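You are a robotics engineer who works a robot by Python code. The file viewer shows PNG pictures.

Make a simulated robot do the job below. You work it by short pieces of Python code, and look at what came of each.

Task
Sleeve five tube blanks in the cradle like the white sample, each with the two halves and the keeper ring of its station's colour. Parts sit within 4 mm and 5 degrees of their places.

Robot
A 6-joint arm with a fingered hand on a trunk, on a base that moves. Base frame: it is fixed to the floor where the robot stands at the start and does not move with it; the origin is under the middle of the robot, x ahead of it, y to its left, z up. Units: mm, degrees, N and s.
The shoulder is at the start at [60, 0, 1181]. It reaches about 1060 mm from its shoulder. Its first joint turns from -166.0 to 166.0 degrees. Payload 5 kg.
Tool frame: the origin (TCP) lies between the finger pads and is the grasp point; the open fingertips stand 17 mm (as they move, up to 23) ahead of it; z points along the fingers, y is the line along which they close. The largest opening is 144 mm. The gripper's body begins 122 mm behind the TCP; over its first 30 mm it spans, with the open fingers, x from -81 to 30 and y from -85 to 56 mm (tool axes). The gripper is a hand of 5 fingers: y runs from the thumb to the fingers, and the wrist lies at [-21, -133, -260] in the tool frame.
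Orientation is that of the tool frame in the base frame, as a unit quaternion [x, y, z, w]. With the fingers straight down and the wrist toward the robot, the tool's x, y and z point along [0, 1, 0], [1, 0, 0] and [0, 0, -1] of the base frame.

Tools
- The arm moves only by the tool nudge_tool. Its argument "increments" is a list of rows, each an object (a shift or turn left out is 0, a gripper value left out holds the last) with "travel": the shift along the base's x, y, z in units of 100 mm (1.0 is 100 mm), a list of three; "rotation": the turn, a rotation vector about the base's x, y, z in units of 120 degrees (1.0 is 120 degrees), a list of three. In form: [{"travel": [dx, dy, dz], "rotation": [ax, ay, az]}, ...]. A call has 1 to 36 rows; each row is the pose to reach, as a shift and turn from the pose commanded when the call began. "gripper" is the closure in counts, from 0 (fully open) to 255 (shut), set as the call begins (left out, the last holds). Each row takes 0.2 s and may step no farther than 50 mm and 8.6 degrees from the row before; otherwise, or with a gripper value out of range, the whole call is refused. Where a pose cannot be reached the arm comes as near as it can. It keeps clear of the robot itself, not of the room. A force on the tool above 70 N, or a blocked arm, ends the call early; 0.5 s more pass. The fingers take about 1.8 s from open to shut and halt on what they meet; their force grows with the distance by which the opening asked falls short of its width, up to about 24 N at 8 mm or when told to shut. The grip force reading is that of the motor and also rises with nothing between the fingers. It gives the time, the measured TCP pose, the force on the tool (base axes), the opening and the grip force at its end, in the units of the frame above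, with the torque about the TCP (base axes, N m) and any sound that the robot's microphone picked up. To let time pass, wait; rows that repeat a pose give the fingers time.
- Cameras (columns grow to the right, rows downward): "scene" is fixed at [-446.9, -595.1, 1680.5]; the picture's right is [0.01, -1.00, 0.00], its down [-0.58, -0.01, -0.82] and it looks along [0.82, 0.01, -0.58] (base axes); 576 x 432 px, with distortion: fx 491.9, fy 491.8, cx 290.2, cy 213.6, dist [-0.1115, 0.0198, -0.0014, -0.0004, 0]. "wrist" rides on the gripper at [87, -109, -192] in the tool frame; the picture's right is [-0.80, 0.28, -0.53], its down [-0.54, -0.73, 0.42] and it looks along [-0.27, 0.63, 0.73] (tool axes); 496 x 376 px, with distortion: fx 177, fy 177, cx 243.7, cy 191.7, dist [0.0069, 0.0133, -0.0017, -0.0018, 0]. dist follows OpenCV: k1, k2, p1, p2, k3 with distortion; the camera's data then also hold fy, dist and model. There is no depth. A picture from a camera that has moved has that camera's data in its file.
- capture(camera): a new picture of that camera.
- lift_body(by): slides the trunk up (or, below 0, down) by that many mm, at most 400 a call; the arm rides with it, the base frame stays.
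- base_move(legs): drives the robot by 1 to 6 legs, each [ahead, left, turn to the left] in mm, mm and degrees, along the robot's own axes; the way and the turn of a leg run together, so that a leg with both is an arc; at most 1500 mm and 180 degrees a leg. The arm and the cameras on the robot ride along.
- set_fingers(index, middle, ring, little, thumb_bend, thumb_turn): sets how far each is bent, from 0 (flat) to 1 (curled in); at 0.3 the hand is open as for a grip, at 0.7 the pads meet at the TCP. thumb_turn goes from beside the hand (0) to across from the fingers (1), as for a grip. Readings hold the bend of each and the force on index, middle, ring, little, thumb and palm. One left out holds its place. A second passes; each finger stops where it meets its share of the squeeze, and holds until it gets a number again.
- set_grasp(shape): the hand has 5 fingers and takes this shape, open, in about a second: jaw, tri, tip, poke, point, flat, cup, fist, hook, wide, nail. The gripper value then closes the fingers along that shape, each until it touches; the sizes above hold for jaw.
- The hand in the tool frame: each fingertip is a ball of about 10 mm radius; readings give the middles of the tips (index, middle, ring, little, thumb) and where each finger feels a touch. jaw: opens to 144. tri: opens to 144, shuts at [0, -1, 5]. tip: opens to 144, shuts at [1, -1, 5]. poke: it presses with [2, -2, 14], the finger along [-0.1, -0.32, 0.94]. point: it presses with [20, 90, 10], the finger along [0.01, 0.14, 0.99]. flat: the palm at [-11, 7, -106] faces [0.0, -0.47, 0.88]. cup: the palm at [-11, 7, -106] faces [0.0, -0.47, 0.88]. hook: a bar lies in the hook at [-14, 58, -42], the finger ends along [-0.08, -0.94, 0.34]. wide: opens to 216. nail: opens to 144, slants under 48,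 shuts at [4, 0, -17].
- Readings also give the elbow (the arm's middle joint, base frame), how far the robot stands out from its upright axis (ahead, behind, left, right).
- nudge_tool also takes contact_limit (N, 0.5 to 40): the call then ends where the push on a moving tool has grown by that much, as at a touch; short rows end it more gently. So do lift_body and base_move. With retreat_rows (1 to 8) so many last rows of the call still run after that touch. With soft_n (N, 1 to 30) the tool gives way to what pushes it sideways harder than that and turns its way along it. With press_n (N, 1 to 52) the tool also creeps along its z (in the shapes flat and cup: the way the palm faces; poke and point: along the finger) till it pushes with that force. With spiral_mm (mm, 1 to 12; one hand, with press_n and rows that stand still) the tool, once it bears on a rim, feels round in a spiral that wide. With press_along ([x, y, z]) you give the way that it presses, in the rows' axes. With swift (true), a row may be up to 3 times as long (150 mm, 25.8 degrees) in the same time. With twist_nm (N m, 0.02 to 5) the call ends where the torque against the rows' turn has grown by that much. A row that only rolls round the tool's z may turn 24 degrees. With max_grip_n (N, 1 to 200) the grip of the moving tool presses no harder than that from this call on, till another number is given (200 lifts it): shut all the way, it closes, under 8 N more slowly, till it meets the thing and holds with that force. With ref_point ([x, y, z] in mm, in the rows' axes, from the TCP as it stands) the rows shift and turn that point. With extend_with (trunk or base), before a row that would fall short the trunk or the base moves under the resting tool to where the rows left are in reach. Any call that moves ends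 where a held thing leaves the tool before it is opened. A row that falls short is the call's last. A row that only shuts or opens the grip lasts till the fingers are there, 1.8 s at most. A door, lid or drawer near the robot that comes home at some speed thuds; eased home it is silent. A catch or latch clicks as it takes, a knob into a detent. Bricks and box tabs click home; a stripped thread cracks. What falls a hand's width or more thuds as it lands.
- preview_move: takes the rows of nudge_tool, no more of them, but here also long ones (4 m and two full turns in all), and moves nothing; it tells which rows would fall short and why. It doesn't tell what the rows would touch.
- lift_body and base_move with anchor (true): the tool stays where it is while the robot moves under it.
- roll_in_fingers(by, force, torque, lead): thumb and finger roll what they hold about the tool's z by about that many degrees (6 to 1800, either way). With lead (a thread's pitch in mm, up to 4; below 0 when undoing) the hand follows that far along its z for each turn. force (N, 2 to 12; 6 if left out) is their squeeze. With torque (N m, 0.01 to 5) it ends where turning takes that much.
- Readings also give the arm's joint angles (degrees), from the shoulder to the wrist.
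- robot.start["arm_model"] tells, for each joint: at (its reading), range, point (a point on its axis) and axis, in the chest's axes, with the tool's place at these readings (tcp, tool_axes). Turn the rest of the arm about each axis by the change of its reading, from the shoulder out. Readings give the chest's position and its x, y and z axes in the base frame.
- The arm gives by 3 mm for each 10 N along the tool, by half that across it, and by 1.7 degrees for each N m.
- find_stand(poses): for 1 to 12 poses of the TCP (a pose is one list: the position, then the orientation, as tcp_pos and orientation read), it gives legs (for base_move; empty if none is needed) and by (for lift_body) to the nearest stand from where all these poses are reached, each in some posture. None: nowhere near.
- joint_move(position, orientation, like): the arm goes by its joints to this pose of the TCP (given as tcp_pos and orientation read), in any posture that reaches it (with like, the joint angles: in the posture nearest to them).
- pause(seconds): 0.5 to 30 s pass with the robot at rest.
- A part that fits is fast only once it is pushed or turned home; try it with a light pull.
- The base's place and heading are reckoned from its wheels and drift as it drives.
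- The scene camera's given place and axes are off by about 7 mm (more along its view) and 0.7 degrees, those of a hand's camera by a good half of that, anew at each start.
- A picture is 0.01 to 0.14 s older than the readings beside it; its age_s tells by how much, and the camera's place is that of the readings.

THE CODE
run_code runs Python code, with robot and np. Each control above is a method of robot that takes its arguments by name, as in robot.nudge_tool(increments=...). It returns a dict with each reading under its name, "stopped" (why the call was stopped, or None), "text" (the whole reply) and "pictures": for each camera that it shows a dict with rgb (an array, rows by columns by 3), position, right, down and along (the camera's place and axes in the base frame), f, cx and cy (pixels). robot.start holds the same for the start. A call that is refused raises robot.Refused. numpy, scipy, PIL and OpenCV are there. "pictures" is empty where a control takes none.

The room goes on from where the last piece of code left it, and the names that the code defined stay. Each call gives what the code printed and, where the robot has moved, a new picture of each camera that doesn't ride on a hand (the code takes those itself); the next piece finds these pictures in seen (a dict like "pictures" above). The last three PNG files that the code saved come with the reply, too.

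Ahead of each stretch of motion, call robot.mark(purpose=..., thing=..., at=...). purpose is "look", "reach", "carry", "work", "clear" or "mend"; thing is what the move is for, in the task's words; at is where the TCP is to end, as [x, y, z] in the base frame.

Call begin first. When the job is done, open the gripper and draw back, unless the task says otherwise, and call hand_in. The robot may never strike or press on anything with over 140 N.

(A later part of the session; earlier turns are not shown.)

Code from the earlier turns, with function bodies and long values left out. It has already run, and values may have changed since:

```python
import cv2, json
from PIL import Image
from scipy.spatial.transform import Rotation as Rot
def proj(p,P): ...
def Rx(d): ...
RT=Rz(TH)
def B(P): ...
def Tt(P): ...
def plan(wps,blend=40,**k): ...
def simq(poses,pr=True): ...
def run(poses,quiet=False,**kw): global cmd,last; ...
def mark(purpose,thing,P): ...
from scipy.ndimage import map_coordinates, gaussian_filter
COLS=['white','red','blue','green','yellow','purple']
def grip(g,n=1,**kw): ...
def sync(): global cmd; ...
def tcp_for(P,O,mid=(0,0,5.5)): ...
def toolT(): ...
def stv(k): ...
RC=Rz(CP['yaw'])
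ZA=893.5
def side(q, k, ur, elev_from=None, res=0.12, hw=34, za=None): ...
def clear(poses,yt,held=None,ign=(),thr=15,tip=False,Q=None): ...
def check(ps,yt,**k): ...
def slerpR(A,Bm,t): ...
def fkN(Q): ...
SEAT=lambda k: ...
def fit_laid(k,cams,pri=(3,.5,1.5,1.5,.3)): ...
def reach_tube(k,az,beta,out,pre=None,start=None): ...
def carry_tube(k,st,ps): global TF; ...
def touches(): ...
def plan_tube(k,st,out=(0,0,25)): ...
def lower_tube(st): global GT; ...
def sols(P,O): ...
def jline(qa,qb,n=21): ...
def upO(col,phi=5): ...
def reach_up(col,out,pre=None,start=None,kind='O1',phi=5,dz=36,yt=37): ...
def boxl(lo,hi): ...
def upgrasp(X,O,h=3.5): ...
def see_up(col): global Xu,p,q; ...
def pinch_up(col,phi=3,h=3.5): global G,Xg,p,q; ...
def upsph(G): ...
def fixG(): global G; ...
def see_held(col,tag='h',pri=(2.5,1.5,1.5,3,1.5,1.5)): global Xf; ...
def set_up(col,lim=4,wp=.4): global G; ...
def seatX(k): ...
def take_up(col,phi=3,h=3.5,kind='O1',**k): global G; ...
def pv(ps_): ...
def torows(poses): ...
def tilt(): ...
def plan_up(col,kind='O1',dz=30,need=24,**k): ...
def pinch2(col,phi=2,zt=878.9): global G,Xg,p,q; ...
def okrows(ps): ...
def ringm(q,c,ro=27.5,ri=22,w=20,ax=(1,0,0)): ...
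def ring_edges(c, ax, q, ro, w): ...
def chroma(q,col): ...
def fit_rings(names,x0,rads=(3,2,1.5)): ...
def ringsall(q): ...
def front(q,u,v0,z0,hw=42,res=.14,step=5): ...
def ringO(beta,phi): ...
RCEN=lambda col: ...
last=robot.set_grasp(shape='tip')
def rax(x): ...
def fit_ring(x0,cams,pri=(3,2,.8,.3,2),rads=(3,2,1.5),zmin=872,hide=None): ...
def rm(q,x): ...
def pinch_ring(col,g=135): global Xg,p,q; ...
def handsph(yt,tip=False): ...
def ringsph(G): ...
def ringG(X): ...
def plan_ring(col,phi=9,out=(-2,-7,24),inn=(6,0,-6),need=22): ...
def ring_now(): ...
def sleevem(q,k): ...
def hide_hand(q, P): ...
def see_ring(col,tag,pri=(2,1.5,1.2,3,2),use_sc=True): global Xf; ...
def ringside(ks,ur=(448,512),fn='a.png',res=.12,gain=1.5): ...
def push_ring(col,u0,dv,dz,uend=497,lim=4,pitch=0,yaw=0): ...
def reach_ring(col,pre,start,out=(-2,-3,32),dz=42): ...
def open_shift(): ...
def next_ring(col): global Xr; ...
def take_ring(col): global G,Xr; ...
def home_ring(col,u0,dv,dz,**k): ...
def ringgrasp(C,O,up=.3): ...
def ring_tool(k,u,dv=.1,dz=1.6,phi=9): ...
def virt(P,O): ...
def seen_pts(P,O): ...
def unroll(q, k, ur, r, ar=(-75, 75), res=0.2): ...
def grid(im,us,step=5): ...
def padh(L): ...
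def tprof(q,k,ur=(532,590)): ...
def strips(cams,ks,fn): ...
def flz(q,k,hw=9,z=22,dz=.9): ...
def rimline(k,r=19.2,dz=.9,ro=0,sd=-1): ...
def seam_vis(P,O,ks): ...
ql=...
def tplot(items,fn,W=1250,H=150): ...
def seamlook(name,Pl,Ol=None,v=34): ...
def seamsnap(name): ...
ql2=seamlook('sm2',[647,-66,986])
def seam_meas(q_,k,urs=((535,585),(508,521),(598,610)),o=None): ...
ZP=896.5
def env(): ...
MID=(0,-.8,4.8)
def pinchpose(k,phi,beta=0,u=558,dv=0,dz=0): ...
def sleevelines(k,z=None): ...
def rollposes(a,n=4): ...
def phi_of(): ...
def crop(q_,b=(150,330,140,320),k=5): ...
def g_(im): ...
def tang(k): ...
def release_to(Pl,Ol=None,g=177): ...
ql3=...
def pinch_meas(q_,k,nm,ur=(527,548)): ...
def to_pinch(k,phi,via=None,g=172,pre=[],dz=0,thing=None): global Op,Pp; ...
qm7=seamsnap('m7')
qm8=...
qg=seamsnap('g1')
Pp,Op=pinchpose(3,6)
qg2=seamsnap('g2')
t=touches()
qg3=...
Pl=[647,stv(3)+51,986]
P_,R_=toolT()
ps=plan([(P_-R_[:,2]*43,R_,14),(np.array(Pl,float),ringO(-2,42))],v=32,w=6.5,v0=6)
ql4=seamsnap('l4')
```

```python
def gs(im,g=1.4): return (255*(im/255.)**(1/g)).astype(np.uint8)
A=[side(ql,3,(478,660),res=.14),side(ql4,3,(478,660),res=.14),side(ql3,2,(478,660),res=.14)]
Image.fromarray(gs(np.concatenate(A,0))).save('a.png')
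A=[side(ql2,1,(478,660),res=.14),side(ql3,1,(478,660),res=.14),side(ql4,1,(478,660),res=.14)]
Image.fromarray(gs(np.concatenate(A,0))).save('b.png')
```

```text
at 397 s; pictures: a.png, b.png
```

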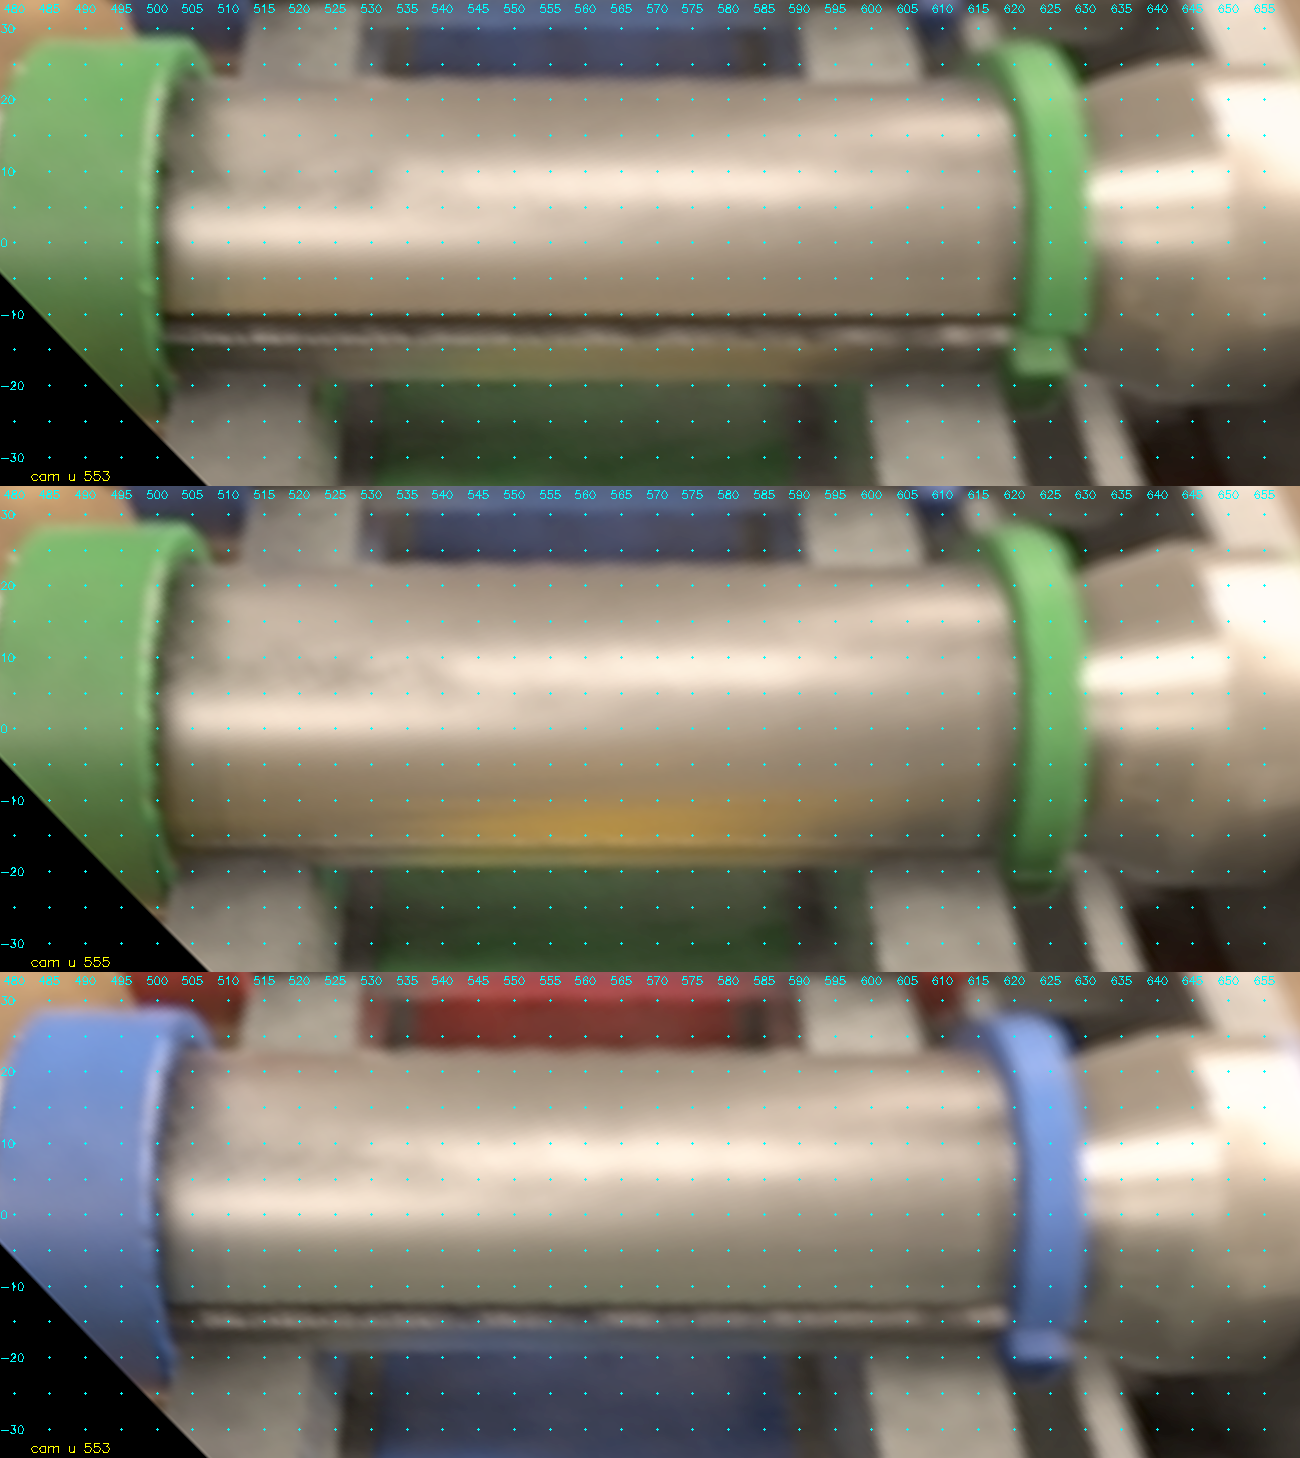

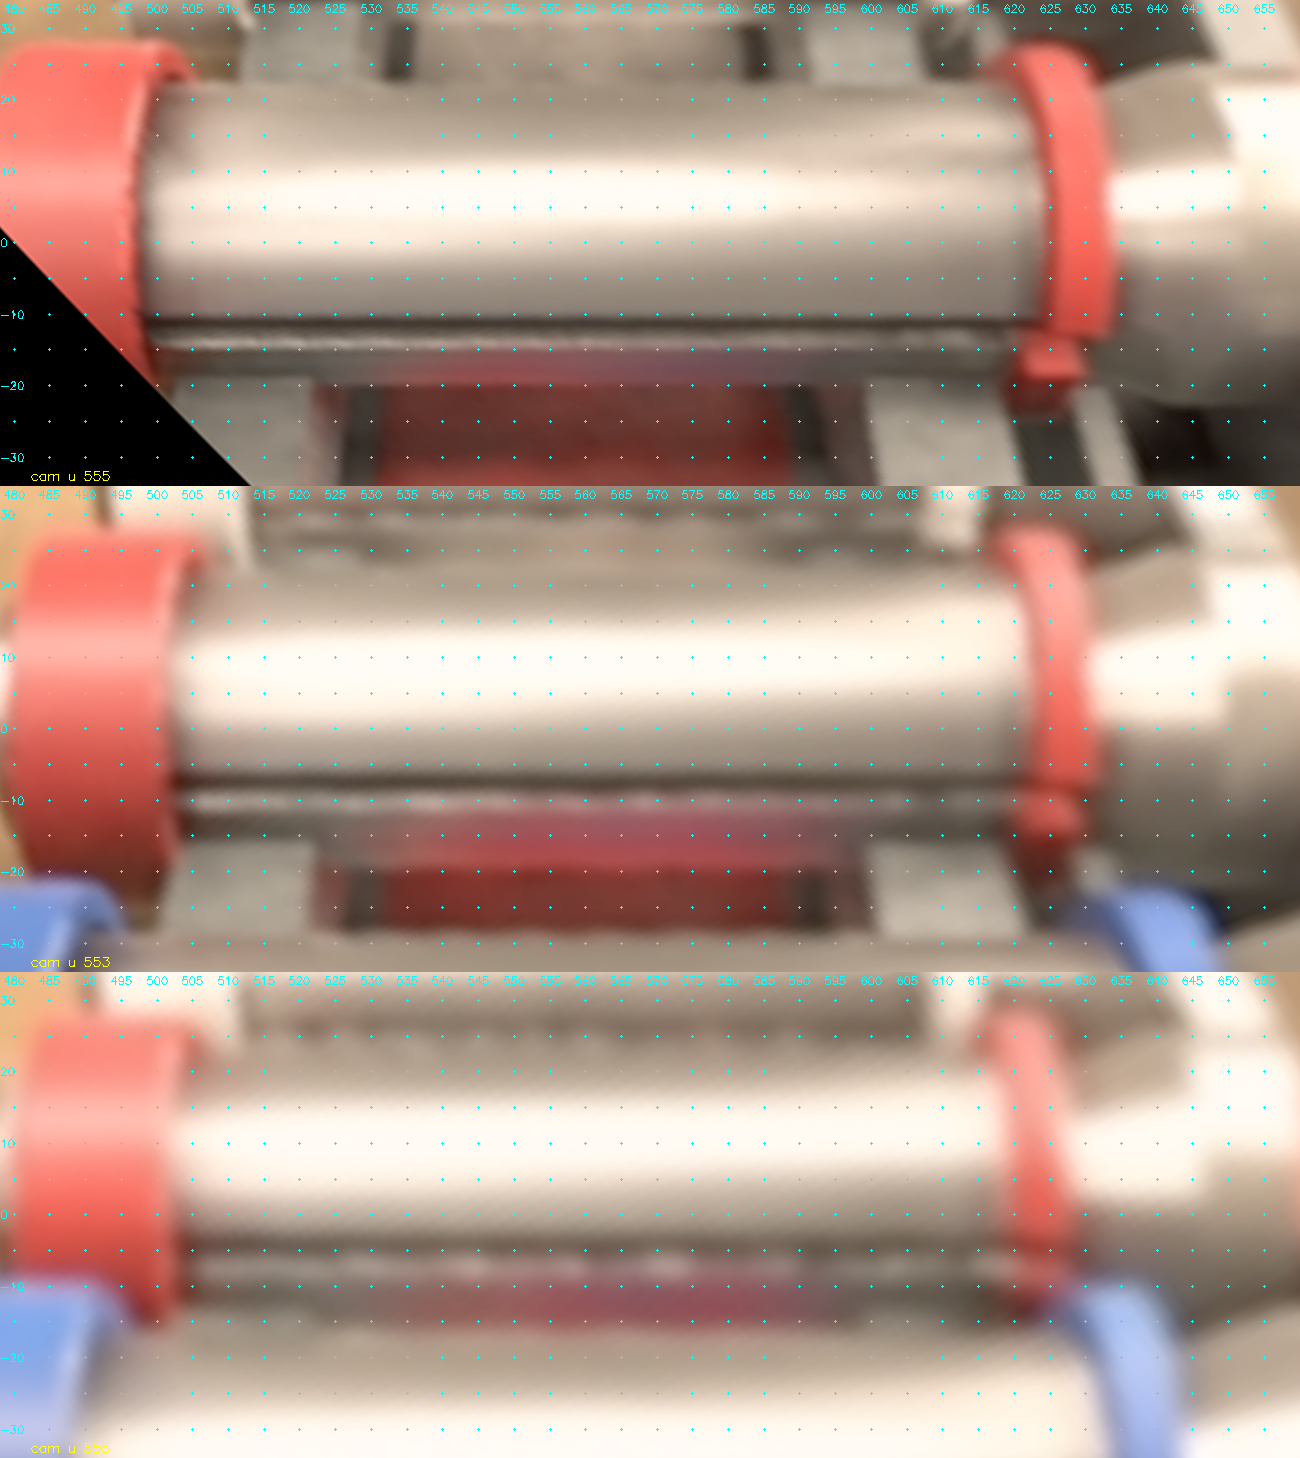

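```python
def camat(P_,O_,ref=None):
    # wrist camera model for a tool pose, from the mount of a registered picture
    ref=ref or ql4;Rt=Rot.from_quat(ref['quat']).as_matrix();Rn=RT@O_;M=Rn@Rt.T;c=dict(ref)
    c['position']=B(P_)+M@(np.array(ref['position'])-ref['tcp'])
    for a in('right','down','along'): c[a]=M@np.array(ref[a])
    return c
def upose(k,phi,beta=0,u=564,al=20,dz=0):
    O=ringO(beta,phi);h=30.5*np.sin(np.radians(al));C=np.array([u,stv(k),ZP+dz])+Rx(phi)@np.array([0,0,h])
    return tcp_for(C,O,MID),O
for beta in(-12,-8,0,8,12):
    for phi in(15,0):
        P_,O_=upose(3,phi,beta);c=camat(P_,O_)
        uv=proj(c,np.array([[510,stv(3)-21,ZA],[550,stv(3)-21,ZA]])@RT.T);d=uv[1]-uv[0];cc=Tt(c['position'])-[0,stv(3),ZA]
        print(beta,phi,uv.round(0).tolist(),'slope %.2f'%(d[1]/d[0]),'e %.0f d %.0f'%(np.degrees(np.arctan2(cc[2],-cc[1])),np.hypot(cc[1],cc[2])),clear([(B(P_),RT@O_)],34,thr=12,tip=True,ign=('tube3','tube2','tube4')))
```

```text
-12 15 [[194.0, 221.0], [219.0, 238.0]] slope 0.69 e 46 d 219 {('index', 'sleeve3'): (4.8, 0), ('thumb', 'sleeve3'): (3.5, 0), ('thumb', 'sleeve4'): (6.1, 0)}
-12 0 [[192.0, 222.0], [216.0, 239.0]] slope 0.68 e 60 d 220 {('index', 'sleeve2'): (7.2, 0), ('index', 'sleeve3'): (4.8, 0), ('thumb', 'sleeve3'): (3.5, 0)}
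-8 15 [[193.0, 222.0], [219.0, 238.0]] slope 0.64 e 47 d 226 {('index', 'sleeve3'): (4.8, 0), ('thumb', 'sleeve3'): (3.5, 0), ('thumb', 'sleeve4'): (6.1, 0)}
-8 0 [[191.0, 223.0], [217.0, 239.0]] slope 0.63 e 61 d 227 {('index', 'sleeve2'): (7.5, 0), ('index', 'sleeve3'): (4.8, 0), ('thumb', 'sleeve3'): (3.5, 0)}
0 15 [[191.0, 224.0], [219.0, 239.0]] slope 0.55 e 48 d 239 {('index', 'sleeve3'): (4.8, 0), ('thumb', 'sleeve3'): (3.5, 0), ('thumb', 'sleeve4'): (6.2, 0)}
0 0 [[190.0, 225.0], [217.0, 240.0]] slope 0.55 e 63 d 239 {('index', 'sleeve2'): (7.9, 0), ('index', 'sleeve3'): (4.8, 0), ('thumb', 'sleeve3'): (3.5, 0)}
8 15 [[190.0, 226.0], [219.0, 240.0]] slope 0.48 e 49 d 248 {('index', 'sleeve3'): (4.8, 0), ('thumb', 'sleeve3'): (3.5, 0), ('thumb', 'sleeve4'): (6.1, 0)}
8 0 [[190.0, 228.0], [218.0, 241.0]] slope 0.47 e 64 d 248 {('index', 'sleeve2'): (8.1, 0), ('index', 'sleeve3'): (4.8, 0), ('thumb', 'sleeve3'): (3.5, 0)}
12 15 [[190.0, 227.0], [219.0, 240.0]] slope 0.44 e 49 d 251 {('index', 'sleeve3'): (4.8, 0), ('thumb', 'sleeve3'): (3.5, 0), ('thumb', 'sleeve4'): (6.1, 0)}
12 0 [[190.0, 229.0], [218.0, 242.0]] slope 0.44 e 64 d 251 {('index', 'sleeve2'): (8.1, 0), ('index', 'sleeve3'): (4.8, 0), ('thumb', 'sleeve3'): (3.5, 0)}
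at 397 s; pictures: none, as the robot has not moved
```

```python
def unr(q_,k,r,ur,o,res=.1,ar=(-32,40),k_=9):
    # unrolled cylinder surface at radius r; rows = angle above the axis plane on the right side
    c=Tt(q_['position'])-[0,stv(k),ZA];c[0]=0;c/=np.linalg.norm(c);t=np.array([0,c[2],-c[1]])
    us=np.arange(ur[0],ur[1],res);an=np.arange(ar[1],ar[0],-1/k_);A_,U=np.meshgrid(np.radians(an),us,indexing='ij')
    P=(np.c_[U.ravel(),stv(k)-r*np.cos(A_.ravel()),ZA+r*np.sin(A_.ravel())]+o*t)@RT.T
    uv=proj(q_,P).astype(np.float32);im=gs(cv2.remap(q_['rgb'],uv[:,0].reshape(U.shape),uv[:,1].reshape(U.shape),cv2.INTER_CUBIC))
    for a in range(-30,41,5):
        y=int((ar[1]-a)*k_);cv2.line(im,(0,y),(8,y),(0,255,255),1);cv2.line(im,(im.shape[1]-8,y),(im.shape[1],y),(0,255,255),1)
        if a%10==0: cv2.putText(im,str(a),(10,y+4),0,.4,(0,255,255),1)
    return im
items=[(ql2,1,1.2),(ql3,2,2.0),(ql,3,2.0),(ql4,3,2.0)]
for q_,k,o in items: seam_meas(q_,k)
Image.fromarray(np.concatenate([unr(q_,k,26,(605,635),o) for q_,k,o in items],1)).save('a.png')
Image.fromarray(np.concatenate([unr(q_,k,21,(508,612),o,res=.35) for q_,k,o in items],1)).save('b.png')
```

```text
red    e46.9 top 22.5 bot -19.8 o 1.35  [upper edge,dip,rim,lower edge] [[16.2, 13.1, 3.9, -4.7], [16.2, 13.4, 3.9, -3.8], [15.9, 13.1, 4.7, -5.1]]
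blue   e45.8 top 23.1 bot -19.1 o 2.00  [upper edge,dip,rim,lower edge] [[7.0, 4.2, -3.7, -16.3], [7.0, 4.5, -3.3, -15.6], [7.3, 4.9, -1.2, -1.6]]
green  e45.5 top 23.0 bot -19.2 o 1.90  [upper edge,dip,rim,lower edge] [[14.3, 11.2, 1.2, -6.3], [14.6, 11.6, 2.7, -5.4], [14.0, 10.9, 3.5, 3.1]]
green  e45.8 top 23.1 bot -19.1 o 2.00  [upper edge,dip,rim,lower edge] [[23.8, 17.0, 5.9, -3.4], [1.5, -2.9, -7.4, -22.5], [5.2, -2.9, -7.4, -22.5]]
at 397 s; pictures: a.png, b.png
```

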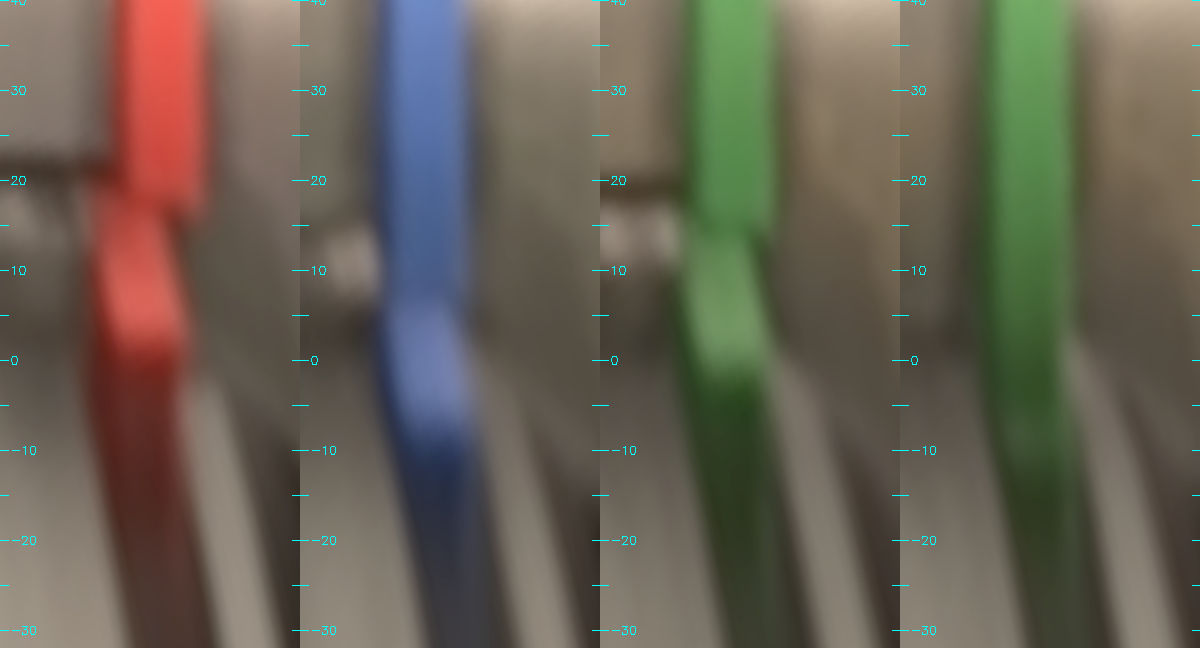

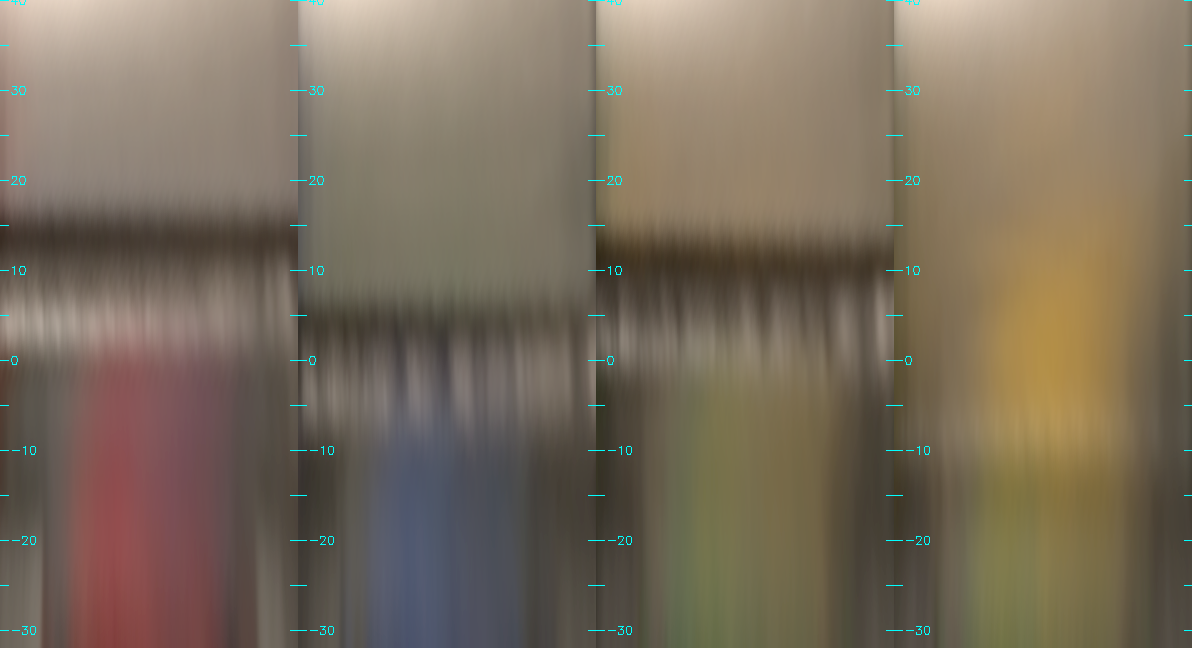

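```python
items=[(ql2,0,1.2),(ql,2,2.0),(ql4,2,2.2),(ql3,1,2.1),(ql3,0,2.1),(ql4,1,2.4)]
Image.fromarray(np.concatenate([unr(q_,k,26,(607,632),o,res=.11) for q_,k,o in items],1)).save('a.png')
Image.fromarray(np.concatenate([unr(q_,k,21,(508,612),o,res=.46) for q_,k,o in items],1)).save('b.png')
for q_,k,o in items:
    ts,pr,tt,e,sil=tprof(q_,k,(488,499));g=np.linalg.norm(np.gradient(gaussian_filter(pr,(2,0)),axis=0),axis=1)
    ts2,pr2,_,_,_=tprof(q_,k,(560,590))
    print(COLS[k],round(e,1),'ring top',ts[ts>24][np.argmax(g[ts>24])].round(1),'highlight',(lambda w:(ts2*w).sum()/w.sum())(np.clip(pr2[:,2]-200,0,None)*(np.abs(ts2-9)<10)).round(2))
```

```text
white 35.1 ring top 29.0 highlight 8.98
blue 34.1 ring top 29.3 highlight 10.09
blue 34.3 ring top 29.1 highlight 10.19
red 34.3 ring top 26.8 highlight 9.3
white 27.1 ring top 29.3 highlight 10.38
red 27.0 ring top 27.4 highlight 10.98
at 397 s; pictures: a.png, b.png
```

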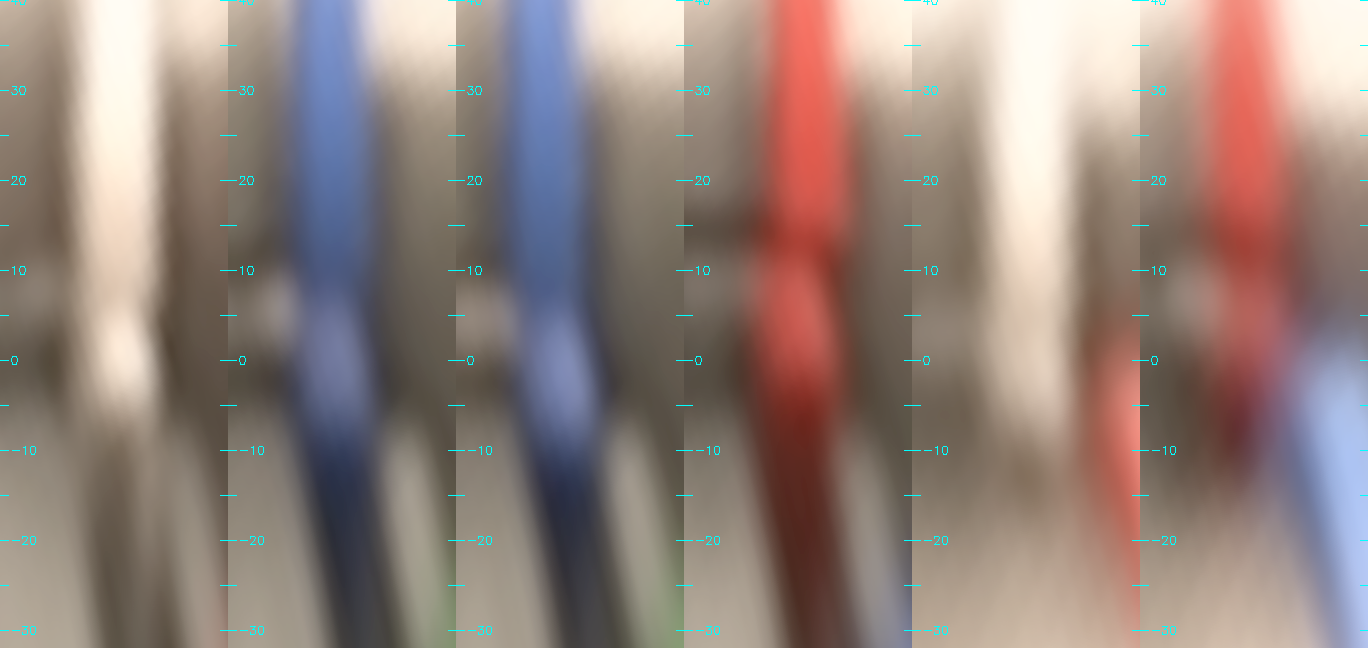

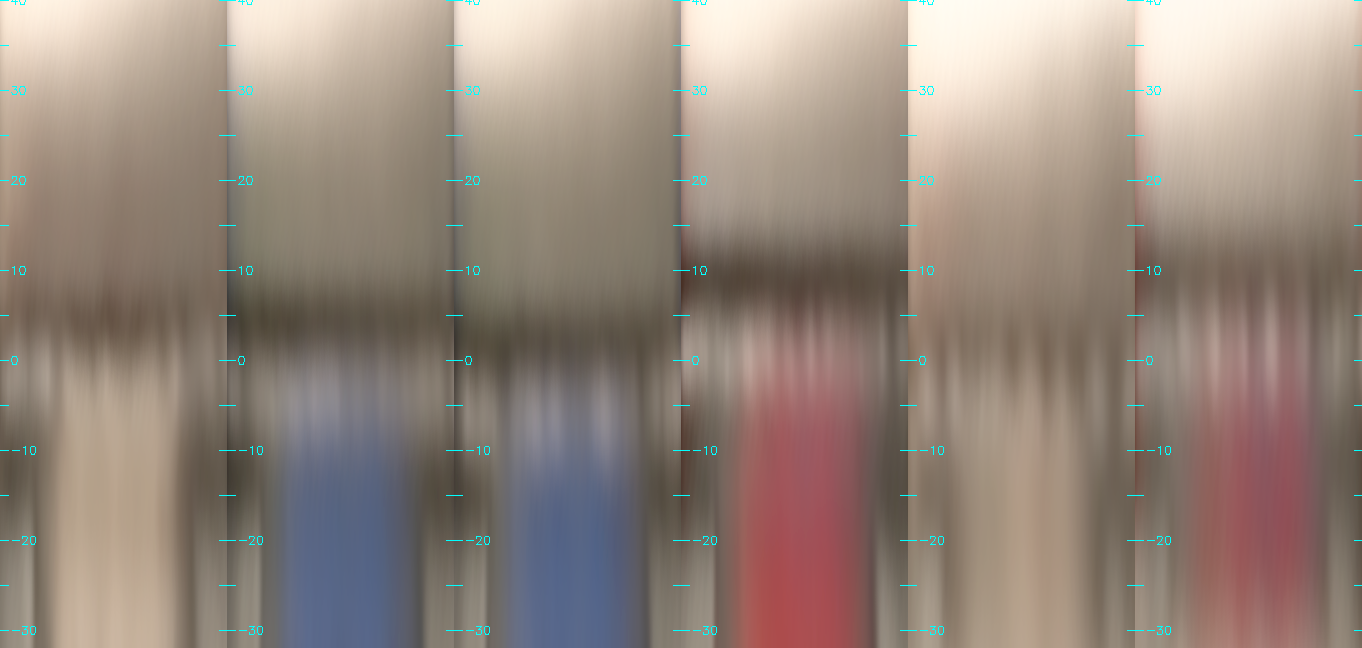

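```python
def to_upinch(k,phi,al=21,beta=-10,u=562,g=172,via=None,thing=None,down=True):
    global Pp,Op
    sync();Pp,Op=upose(k,phi,beta,u=u,al=al);Pa=Pp+[0,-1.5,20]
    w=(via if via is not None else [(Pa+[8,0,26],slerpR(Op,ringO(-2,42),.12),26)])+[(Pa,Op)]
    ps=plan(w,v=34,w=6.5);ok,Q=simq(ps);c=clear(ps[1:],35,thr=7,tip=True,Q=Q[1:]);print(c);assert ok and okrows(ps)
    mark('mend',thing or COLS[k]+' upper half: roll it level like the sample',Pp)
    run(ps,gripper=g);print(last['fingertips'])
    if down: lower_in()
def lower_in():
    sync();run(plan([(Pp+[0,.8,0],Op)],v=5,w=6,v0=5,v1=4),contact_limit=3)
    print(last['fingertips'],touches(),toolT()[0]-Pp)
to_upinch(3,14)
qu1=seamsnap('u1')
def inview(q_,k,o=None,ur=(505,550)):
    if o is None:
        ts,pr,tt,e,sil=tprof(q_,k,(528,543));g=np.linalg.norm(np.gradient(gaussian_filter(pr,(2,0)),axis=0),axis=1)
        pk=lambda lo,hi:ts[(ts>lo)&(ts<hi)][np.argmax(g[(ts>lo)&(ts<hi)])]
        top,bot=pk(20,25),pk(-22.5,-18.3);o=top-21.1;print('e %.1f top %.1f bot %.1f'%(e,top,bot))
    return unr(q_,k,21,ur,o,res=.15)
Image.fromarray(np.concatenate([inview(qg,3),inview(qg2,3),inview(qg3,3),inview(qu1,3)],1)).save('a.png')
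```

```text
rows 8 ok True min [  52.   20.  111. -105. -111.   37.] max [ 56.  39. 132. -83. -78.  61.] maxstep [1. 5. 5. 5. 7. 5.]
{}
every row is in reach 8
t 399.4 stop None tcpT [ 562.02 -282.86  930.5 ] cmdT [ 561.17 -282.97  931.89] rot err [ 0.21 -0.02 -0.08] F [ 0.68  0.19 -0.4 ] M [-0.02  0.01  0.03] w 44.9 g 0.1 ff [0.0, 0.0, 0.0, 0.0, 0.1, 0.0] q [  56.2   20.6  132.4 -104.8  -77.6   36.8] chest z 1180.6
    ["joints allow a turn about the tool's z of: [40.0, -110.0]"]
[[0.4, 32.6, 6.4], [-12.8, -5.3, -67.6], [-34.8, -9.9, -77.7], [-51.9, -10.8, -87.9], [0.5, -34.6, 4.4]]
t 400.7 stop None tcpT [ 561.74 -279.94  913.4 ] cmdT [ 561.17 -280.67  911.89] rot err [ 0.19  0.09 -0.07] F [0.08 0.58 0.7 ] M [-0.    0.01  0.  ] w 44.9 g 0.1 ff [0.1, 0.0, 0.0, 0.0, 0.1, 0.0] q [  55.8   23.3  132.3 -104.3  -75.5   33.9] chest z 1180.6
    ["joints allow a turn about the tool's z of: [40.0, -110.0]"]
[[0.4, 32.6, 6.4], [-12.8, -5.3, -67.6], [-34.8, -9.9, -77.7], [-51.9, -10.8, -87.9], [0.5, -34.6, 4.4]] [None, None, None, None, None] [0.57 1.53 1.51]
regist u1 76 [-0.02  0.   -0.03 -0.25 -0.55 -1.01] shiftT [-0.91 -0.45  0.59]
e 58.0 top 22.0 bot -21.0
e 55.8 top 22.0 bot -20.8
e 48.5 top 21.9 bot -20.7
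e 47.6 top 20.6 bot -19.7
at 401 s; pictures: scene, a.png
```

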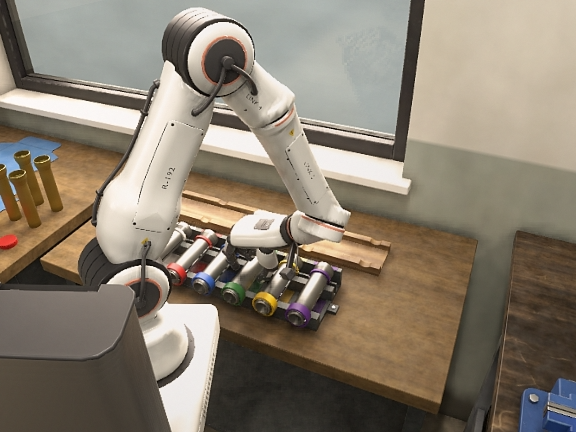

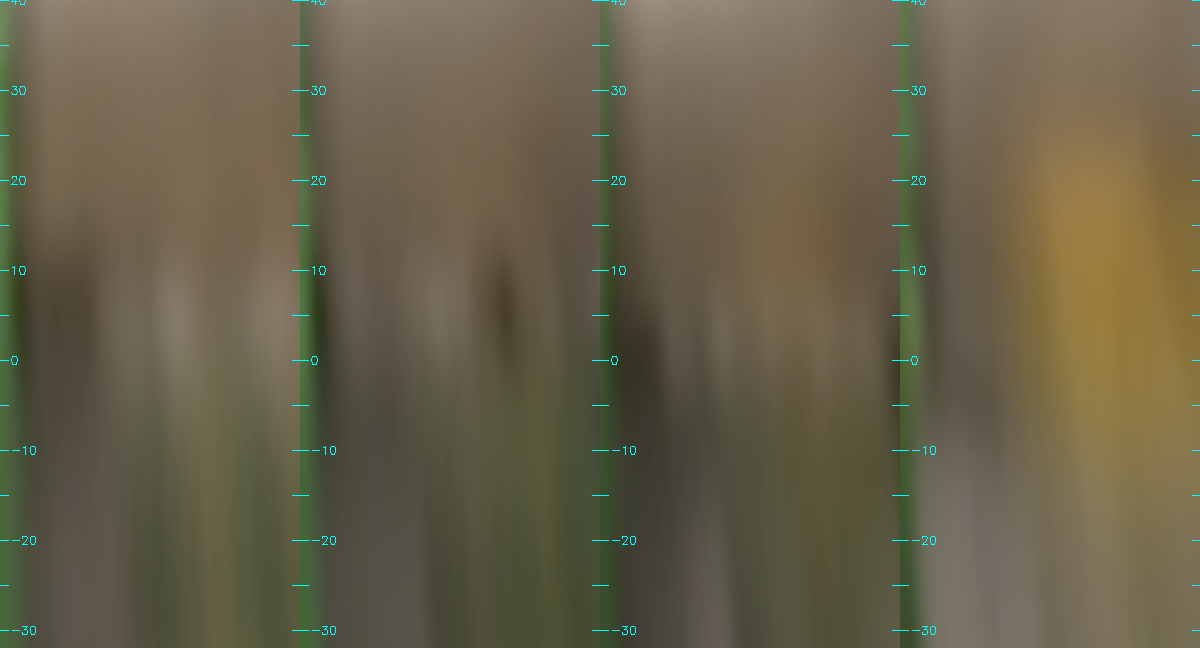

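```python
grip(255,max_grip_n=8);print(last['fingertips'],touches(),phi_of());tang(3)
qu2=seamsnap('u2')
```

```text
t 402.0 stop None tcpT [ 561.62 -279.66  913.8 ] cmdT [ 561.17 -280.67  911.89] rot err [ 0.07  0.07 -0.08] F [0.04 0.67 0.4 ] M [-0.05 -0.01 -0.03] w 33.3 g 8.6 ff [7.1, 0.0, 0.1, 0.1, 7.0, 0.0] q [  55.9   23.1  132.5 -104.4  -75.4   33.9] chest z 1180.5
    ['mean force: [0.03, 0.31, 0.16]', 'touch: [[1.6, 18.1, 7.9], -, -, -, [1.3, -20.1, 8.7]]', "joints allow a turn about the tool's z of: [40.0, -110.0]"]
[[0.4, 25.5, 5.1], [-12.2, -4.7, -74.1], [-35.7, -10.2, -82.9], [-50.2, -9.9, -93.5], [-0.5, -28.3, 3.4]] [[1.6, 18.1, 7.9], None, None, None, [1.3, -20.1, 8.7]] 14.07478547506872
[561.48  18.31  13.89] 23.0 37.2
[561.77 -18.56   3.88] 19.0 11.8
regist u2 74 [-0.04  0.04 -0.01 -0.49 -0.59 -0.89] shiftT [-1.06 -0.36  0.37]
at 402 s; pictures: scene, a.png
```

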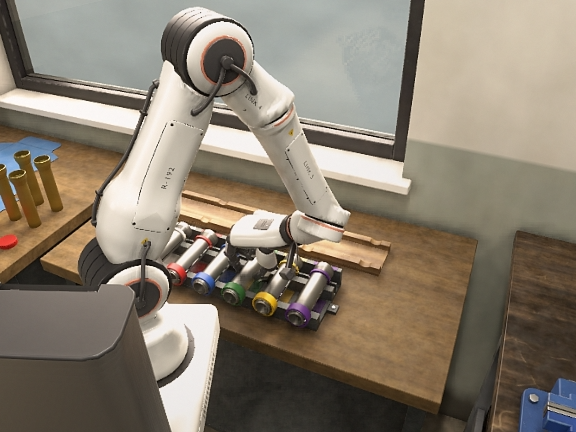

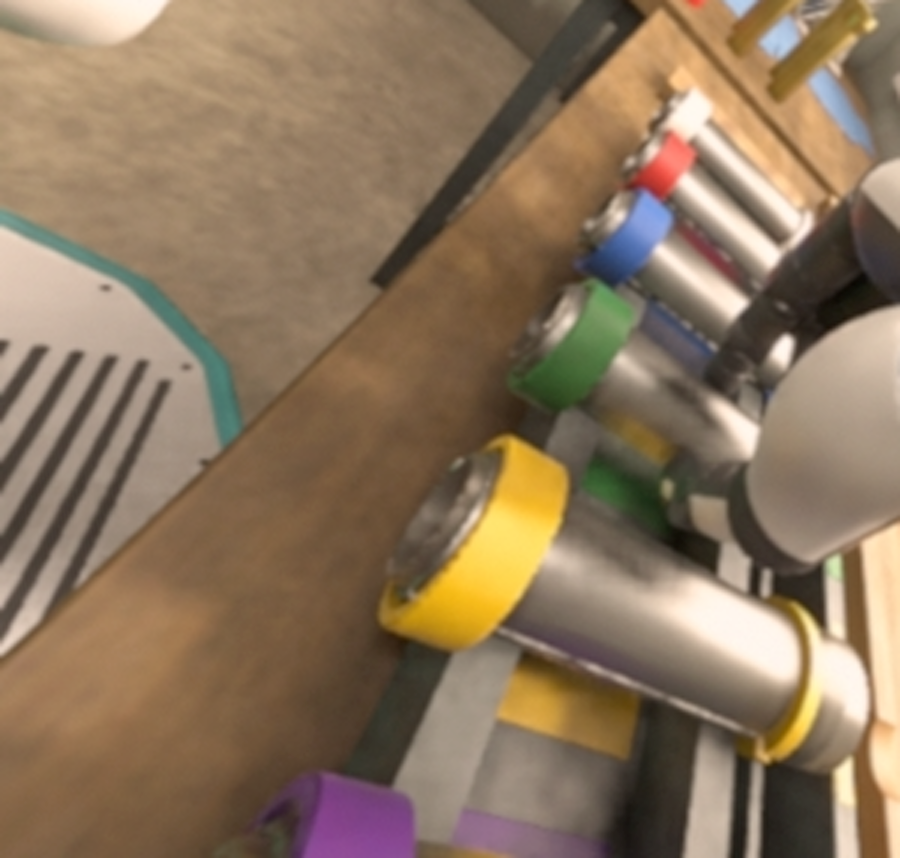

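```python
def axis_now():
    P_,R_=toolT();t=touches();a=P_+R_@np.array(t[0]);b_=P_+R_@np.array(t[4]);d=(a-b_)[1:];L=np.linalg.norm(d);d/=L
    h=np.sqrt(max(21**2-L*L/4,0));m=(a+b_)/2;return m+h*np.array([0,d[1],-d[0]])
def rollU(a,n,C=None,dz=0):
    sync();P_,R_=toolT();C=axis_now() if C is None else C;ax=RC@np.array([1.,0,0]);out=[]
    for i in range(1,n+1):
        Rr=Rot.from_rotvec(ax*np.radians(a*i/n)).as_matrix();out.append((B(C+Rr@(P_-C)+[0,0,dz*min(1,i/2)]),RT@Rr@R_))
    return out
print(axis_now()-[0,stv(3),ZP])
f0=phi_of();ps=rollU(-14.6,6,dz=-.4);check(ps,28,thr=10,tip=True,ign=('sleeve3','tube3'));assert okrows(ps)
run(ps,twist_nm=.3)
print(phi_of()-f0,last['fingertips'],touches());tang(3)
qu3=seamsnap('u3')
Image.fromarray(np.concatenate([inview(qu2,3),inview(qu3,3),inview(qu2,2),inview(qu3,2)],1)).save('b.png')
Image.fromarray(gs(np.concatenate([crop(qu2,(190,270,160,240),8),crop(qu3,(190,270,160,240),8)],1))).save('a.png')
```

```text
[561.63   2.16   0.47]
rows 6 ok True min [  47.   13.  133. -113.  -73.   34.] max [  55.   21.  138. -106.  -58.   37.] maxstep [2. 2. 1. 2. 3. 1.]
   {}
every row is in reach 6
t 403.7 stop None tcpT [ 560.47 -276.24  914.8 ] cmdT [ 561.63 -275.31  913.7 ] rot err [ 0.21 -0.42  0.09] F [ 0.12 -0.28  1.8 ] M [-0.03  0.02  0.03] w 31.7 g 8.2 ff [7.3, 0.1, 0.1, 0.0, 7.2, 0.0] q [  46.9   13.   138.4 -112.2  -58.3   36.7] chest z 1180.5
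    ['touch: [[0.6, 17.8, 8.5], -, -, -, [0.8, -19.8, 7.8]]', "joints allow a turn about the tool's z of: [20.0, -100.0]"]
-14.384189922327568 [[-0.2, 24.8, 5.9], [-12.5, -4.4, -82.6], [-34.9, -6.5, -91.7], [-51.6, -8.9, -99.7], [-0.5, -28.3, 3.4]] [[0.6, 17.8, 8.5], None, None, None, [0.8, -19.8, 7.8]]
[561.46  19.97   9.73] 22.2 26.0
[561.04 -17.62  10.59] 20.6 31.0
regist u3 96 [-0.21 -0.04 -0.01 -0.47 -0.61  0.17] shiftT [-0.62  0.42 -0.25]
e 47.7 top 20.0 bot -19.6
e 62.4 top 22.4 bot -20.2
e 35.6 top 22.2 bot -18.4
e 47.1 top 21.3 bot -19.7
at 404 s; pictures: scene, b.png, a.png
```

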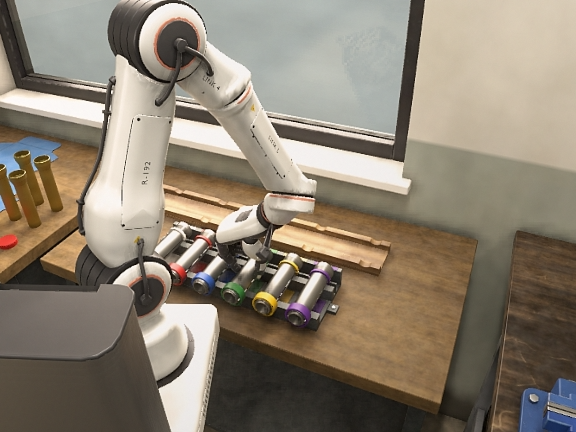

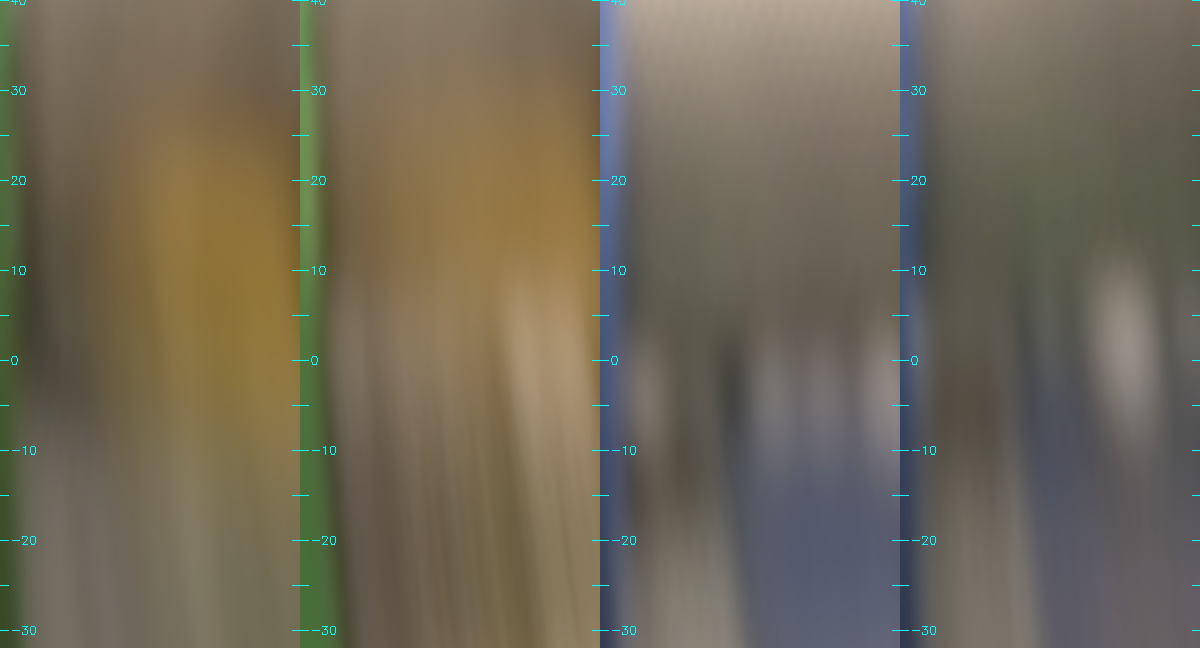

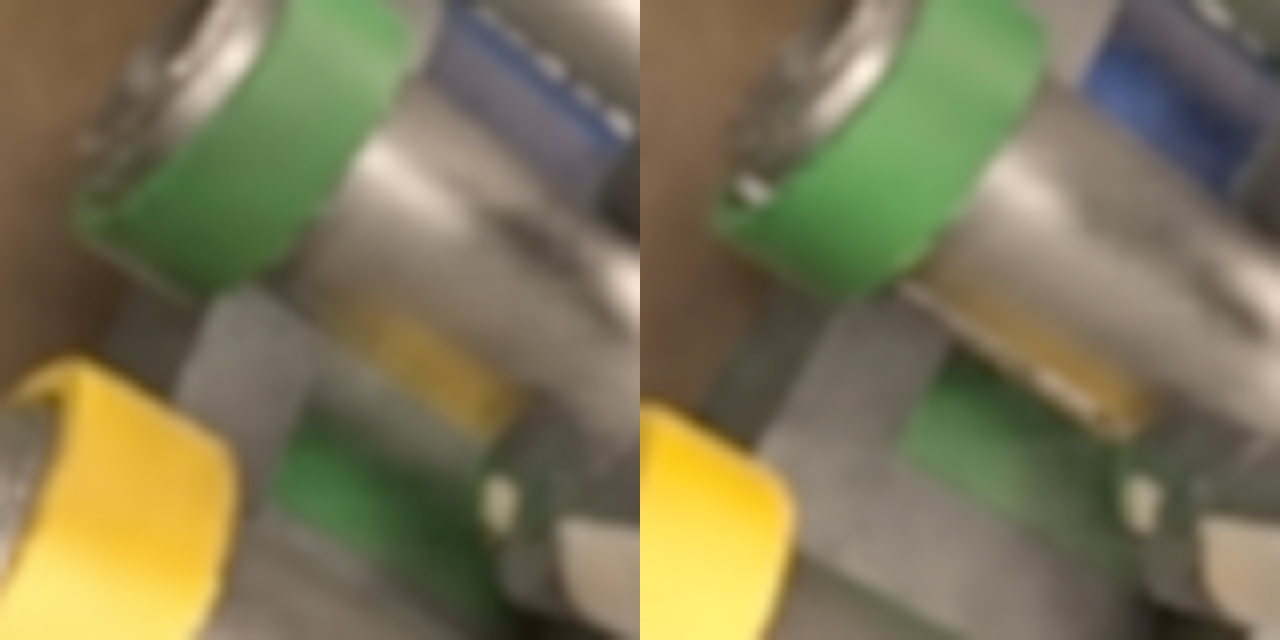

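```python
def off_to(Pl,thing,g=172,Ol=None,up=34):
    Ol=ringO(-2,42) if Ol is None else Ol
    mark('clear',thing,Pl)
    grip(g);print(last['fingertips'],touches())
    if any(t is not None for t in touches()): return False
    sync();P_,R_=toolT()
    ps=plan([(P_+[0,0,up],R_,14),(np.array(Pl,float),Ol)],v=32,w=6.5,v0=7)
    check(ps,33,thr=8,tip=True);assert okrows(ps);run(ps);return True
def closeview(items,fa='a.png',fb='b.png'):
    Image.fromarray(np.concatenate([np.concatenate([unr(q_,k,26,(612,630),o,res=.13),unr(q_,k,21,(508,612),o,res=.55)],1) for q_,k,o in items],1)).save(fa)
def o_of(q_,k):
    ts,pr,tt,e,sil=tprof(q_,k,(535,585));g=np.linalg.norm(np.gradient(gaussian_filter(pr,(2,0)),axis=0),axis=1)
    pk=lambda lo,hi:ts[(ts>lo)&(ts<hi)][np.argmax(g[(ts>lo)&(ts<hi)])]
    return (pk(21,25)+pk(-21.5,-18.3))/2
Pl=[647,stv(3)+51,986]
if off_to(Pl,'green upper half'):
    ql5=seamsnap('l5')
    for k in(3,2,1): seam_meas(ql5,k)
    closeview([(ql3,2,2.0),(ql4,3,2.0),(ql5,3,o_of(ql5,3)),(ql,3,1.9)])
    tplot([(ql5,3,(535,585),'now'),(ql3,2,(535,585),'ref'),(ql5,2,(535,585),'now'),(ql2,0,(535,585),'sample'),(ql5,1,(535,585),'now'),(ql3,0,(535,585),'sample')],'b.png')
```

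```text
t 405.2 stop None tcpT [ 560.75 -274.59  913.7 ] cmdT [ 561.63 -275.31  913.7 ] rot err [ 0.21 -0.42  0.09] F [-0.62  0.17  0.1 ] M [-0.01  0.03 -0.05] w 46.7 g 0.0 ff [0.1, 0.0, 0.0, 0.0, 0.0, 0.0] q [  46.9   13.2  138.3 -112.1  -58.3   36.5] chest z 1180.6
    ['mean force: [-0.2, 0.08, 0.96]', "joints allow a turn about the tool's z of: [20.0, -100.0]"]
[[-0.1, 33.5, 5.7], [-11.5, -5.9, -68.8], [-34.8, -10.0, -81.8], [-51.0, -12.6, -90.7], [-0.6, -34.6, 3.5]] [None, None, None, None, None]
rows 11 ok True min [  47.    9.  109. -113. -114.   38.] max [ 52.  40. 138. -80. -60.  63.] maxstep [1. 5. 4. 5. 7. 4.]
   {('thumb', 'sleeve3'): (3.8, 0)}
every row is in reach 11
t 408.1 stop None tcpT [ 647.26 -228.73  985.9 ] cmdT [ 647.   -227.46  986.  ] rot err [-0.29  0.32  0.23] F [0.33 0.25 0.2 ] M [0.05 0.03 0.01] w 46.7 g 0.1 ff [0.1, 0.0, 0.0, 0.1, 0.0, 0.1] q [  51.1   40.5  108.8  -80.7 -113.8   63.6] chest z 1180.5
    ["joints allow a turn about the tool's z of: [120.0, -210.0]"]
regist l5 122 [-0.34 -0.03  0.01 -0.59 -1.03  1.14] shiftT [-0.68  1.46  0.32]
green  e46.3 top 24.8 bot -21.5 o 1.65  [upper edge,dip,rim,lower edge] [[13.2, 10.6, 4.8, -4.3], [2.6, -1.3, -20.6, -33.7], [2.3, -3.0, -24.4, -33.7]]
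blue   e34.7 top 24.3 bot -18.4 o 2.95  [upper edge,dip,rim,lower edge] [[7.2, 3.7, -5.1, -5.5], [7.8, 4.3, -3.8, -12.7], [7.8, 4.6, -3.4, -3.8]]
red    e27.3 top 24.4 bot -21.5 o 1.45  [upper edge,dip,rim,lower edge] [[18.2, 12.9, 4.7, 4.4], [18.7, 14.0, 5.3, 5.0], [17.9, 13.2, 4.1, 3.8]]
at 408 s; pictures: scene, a.png, b.png
```

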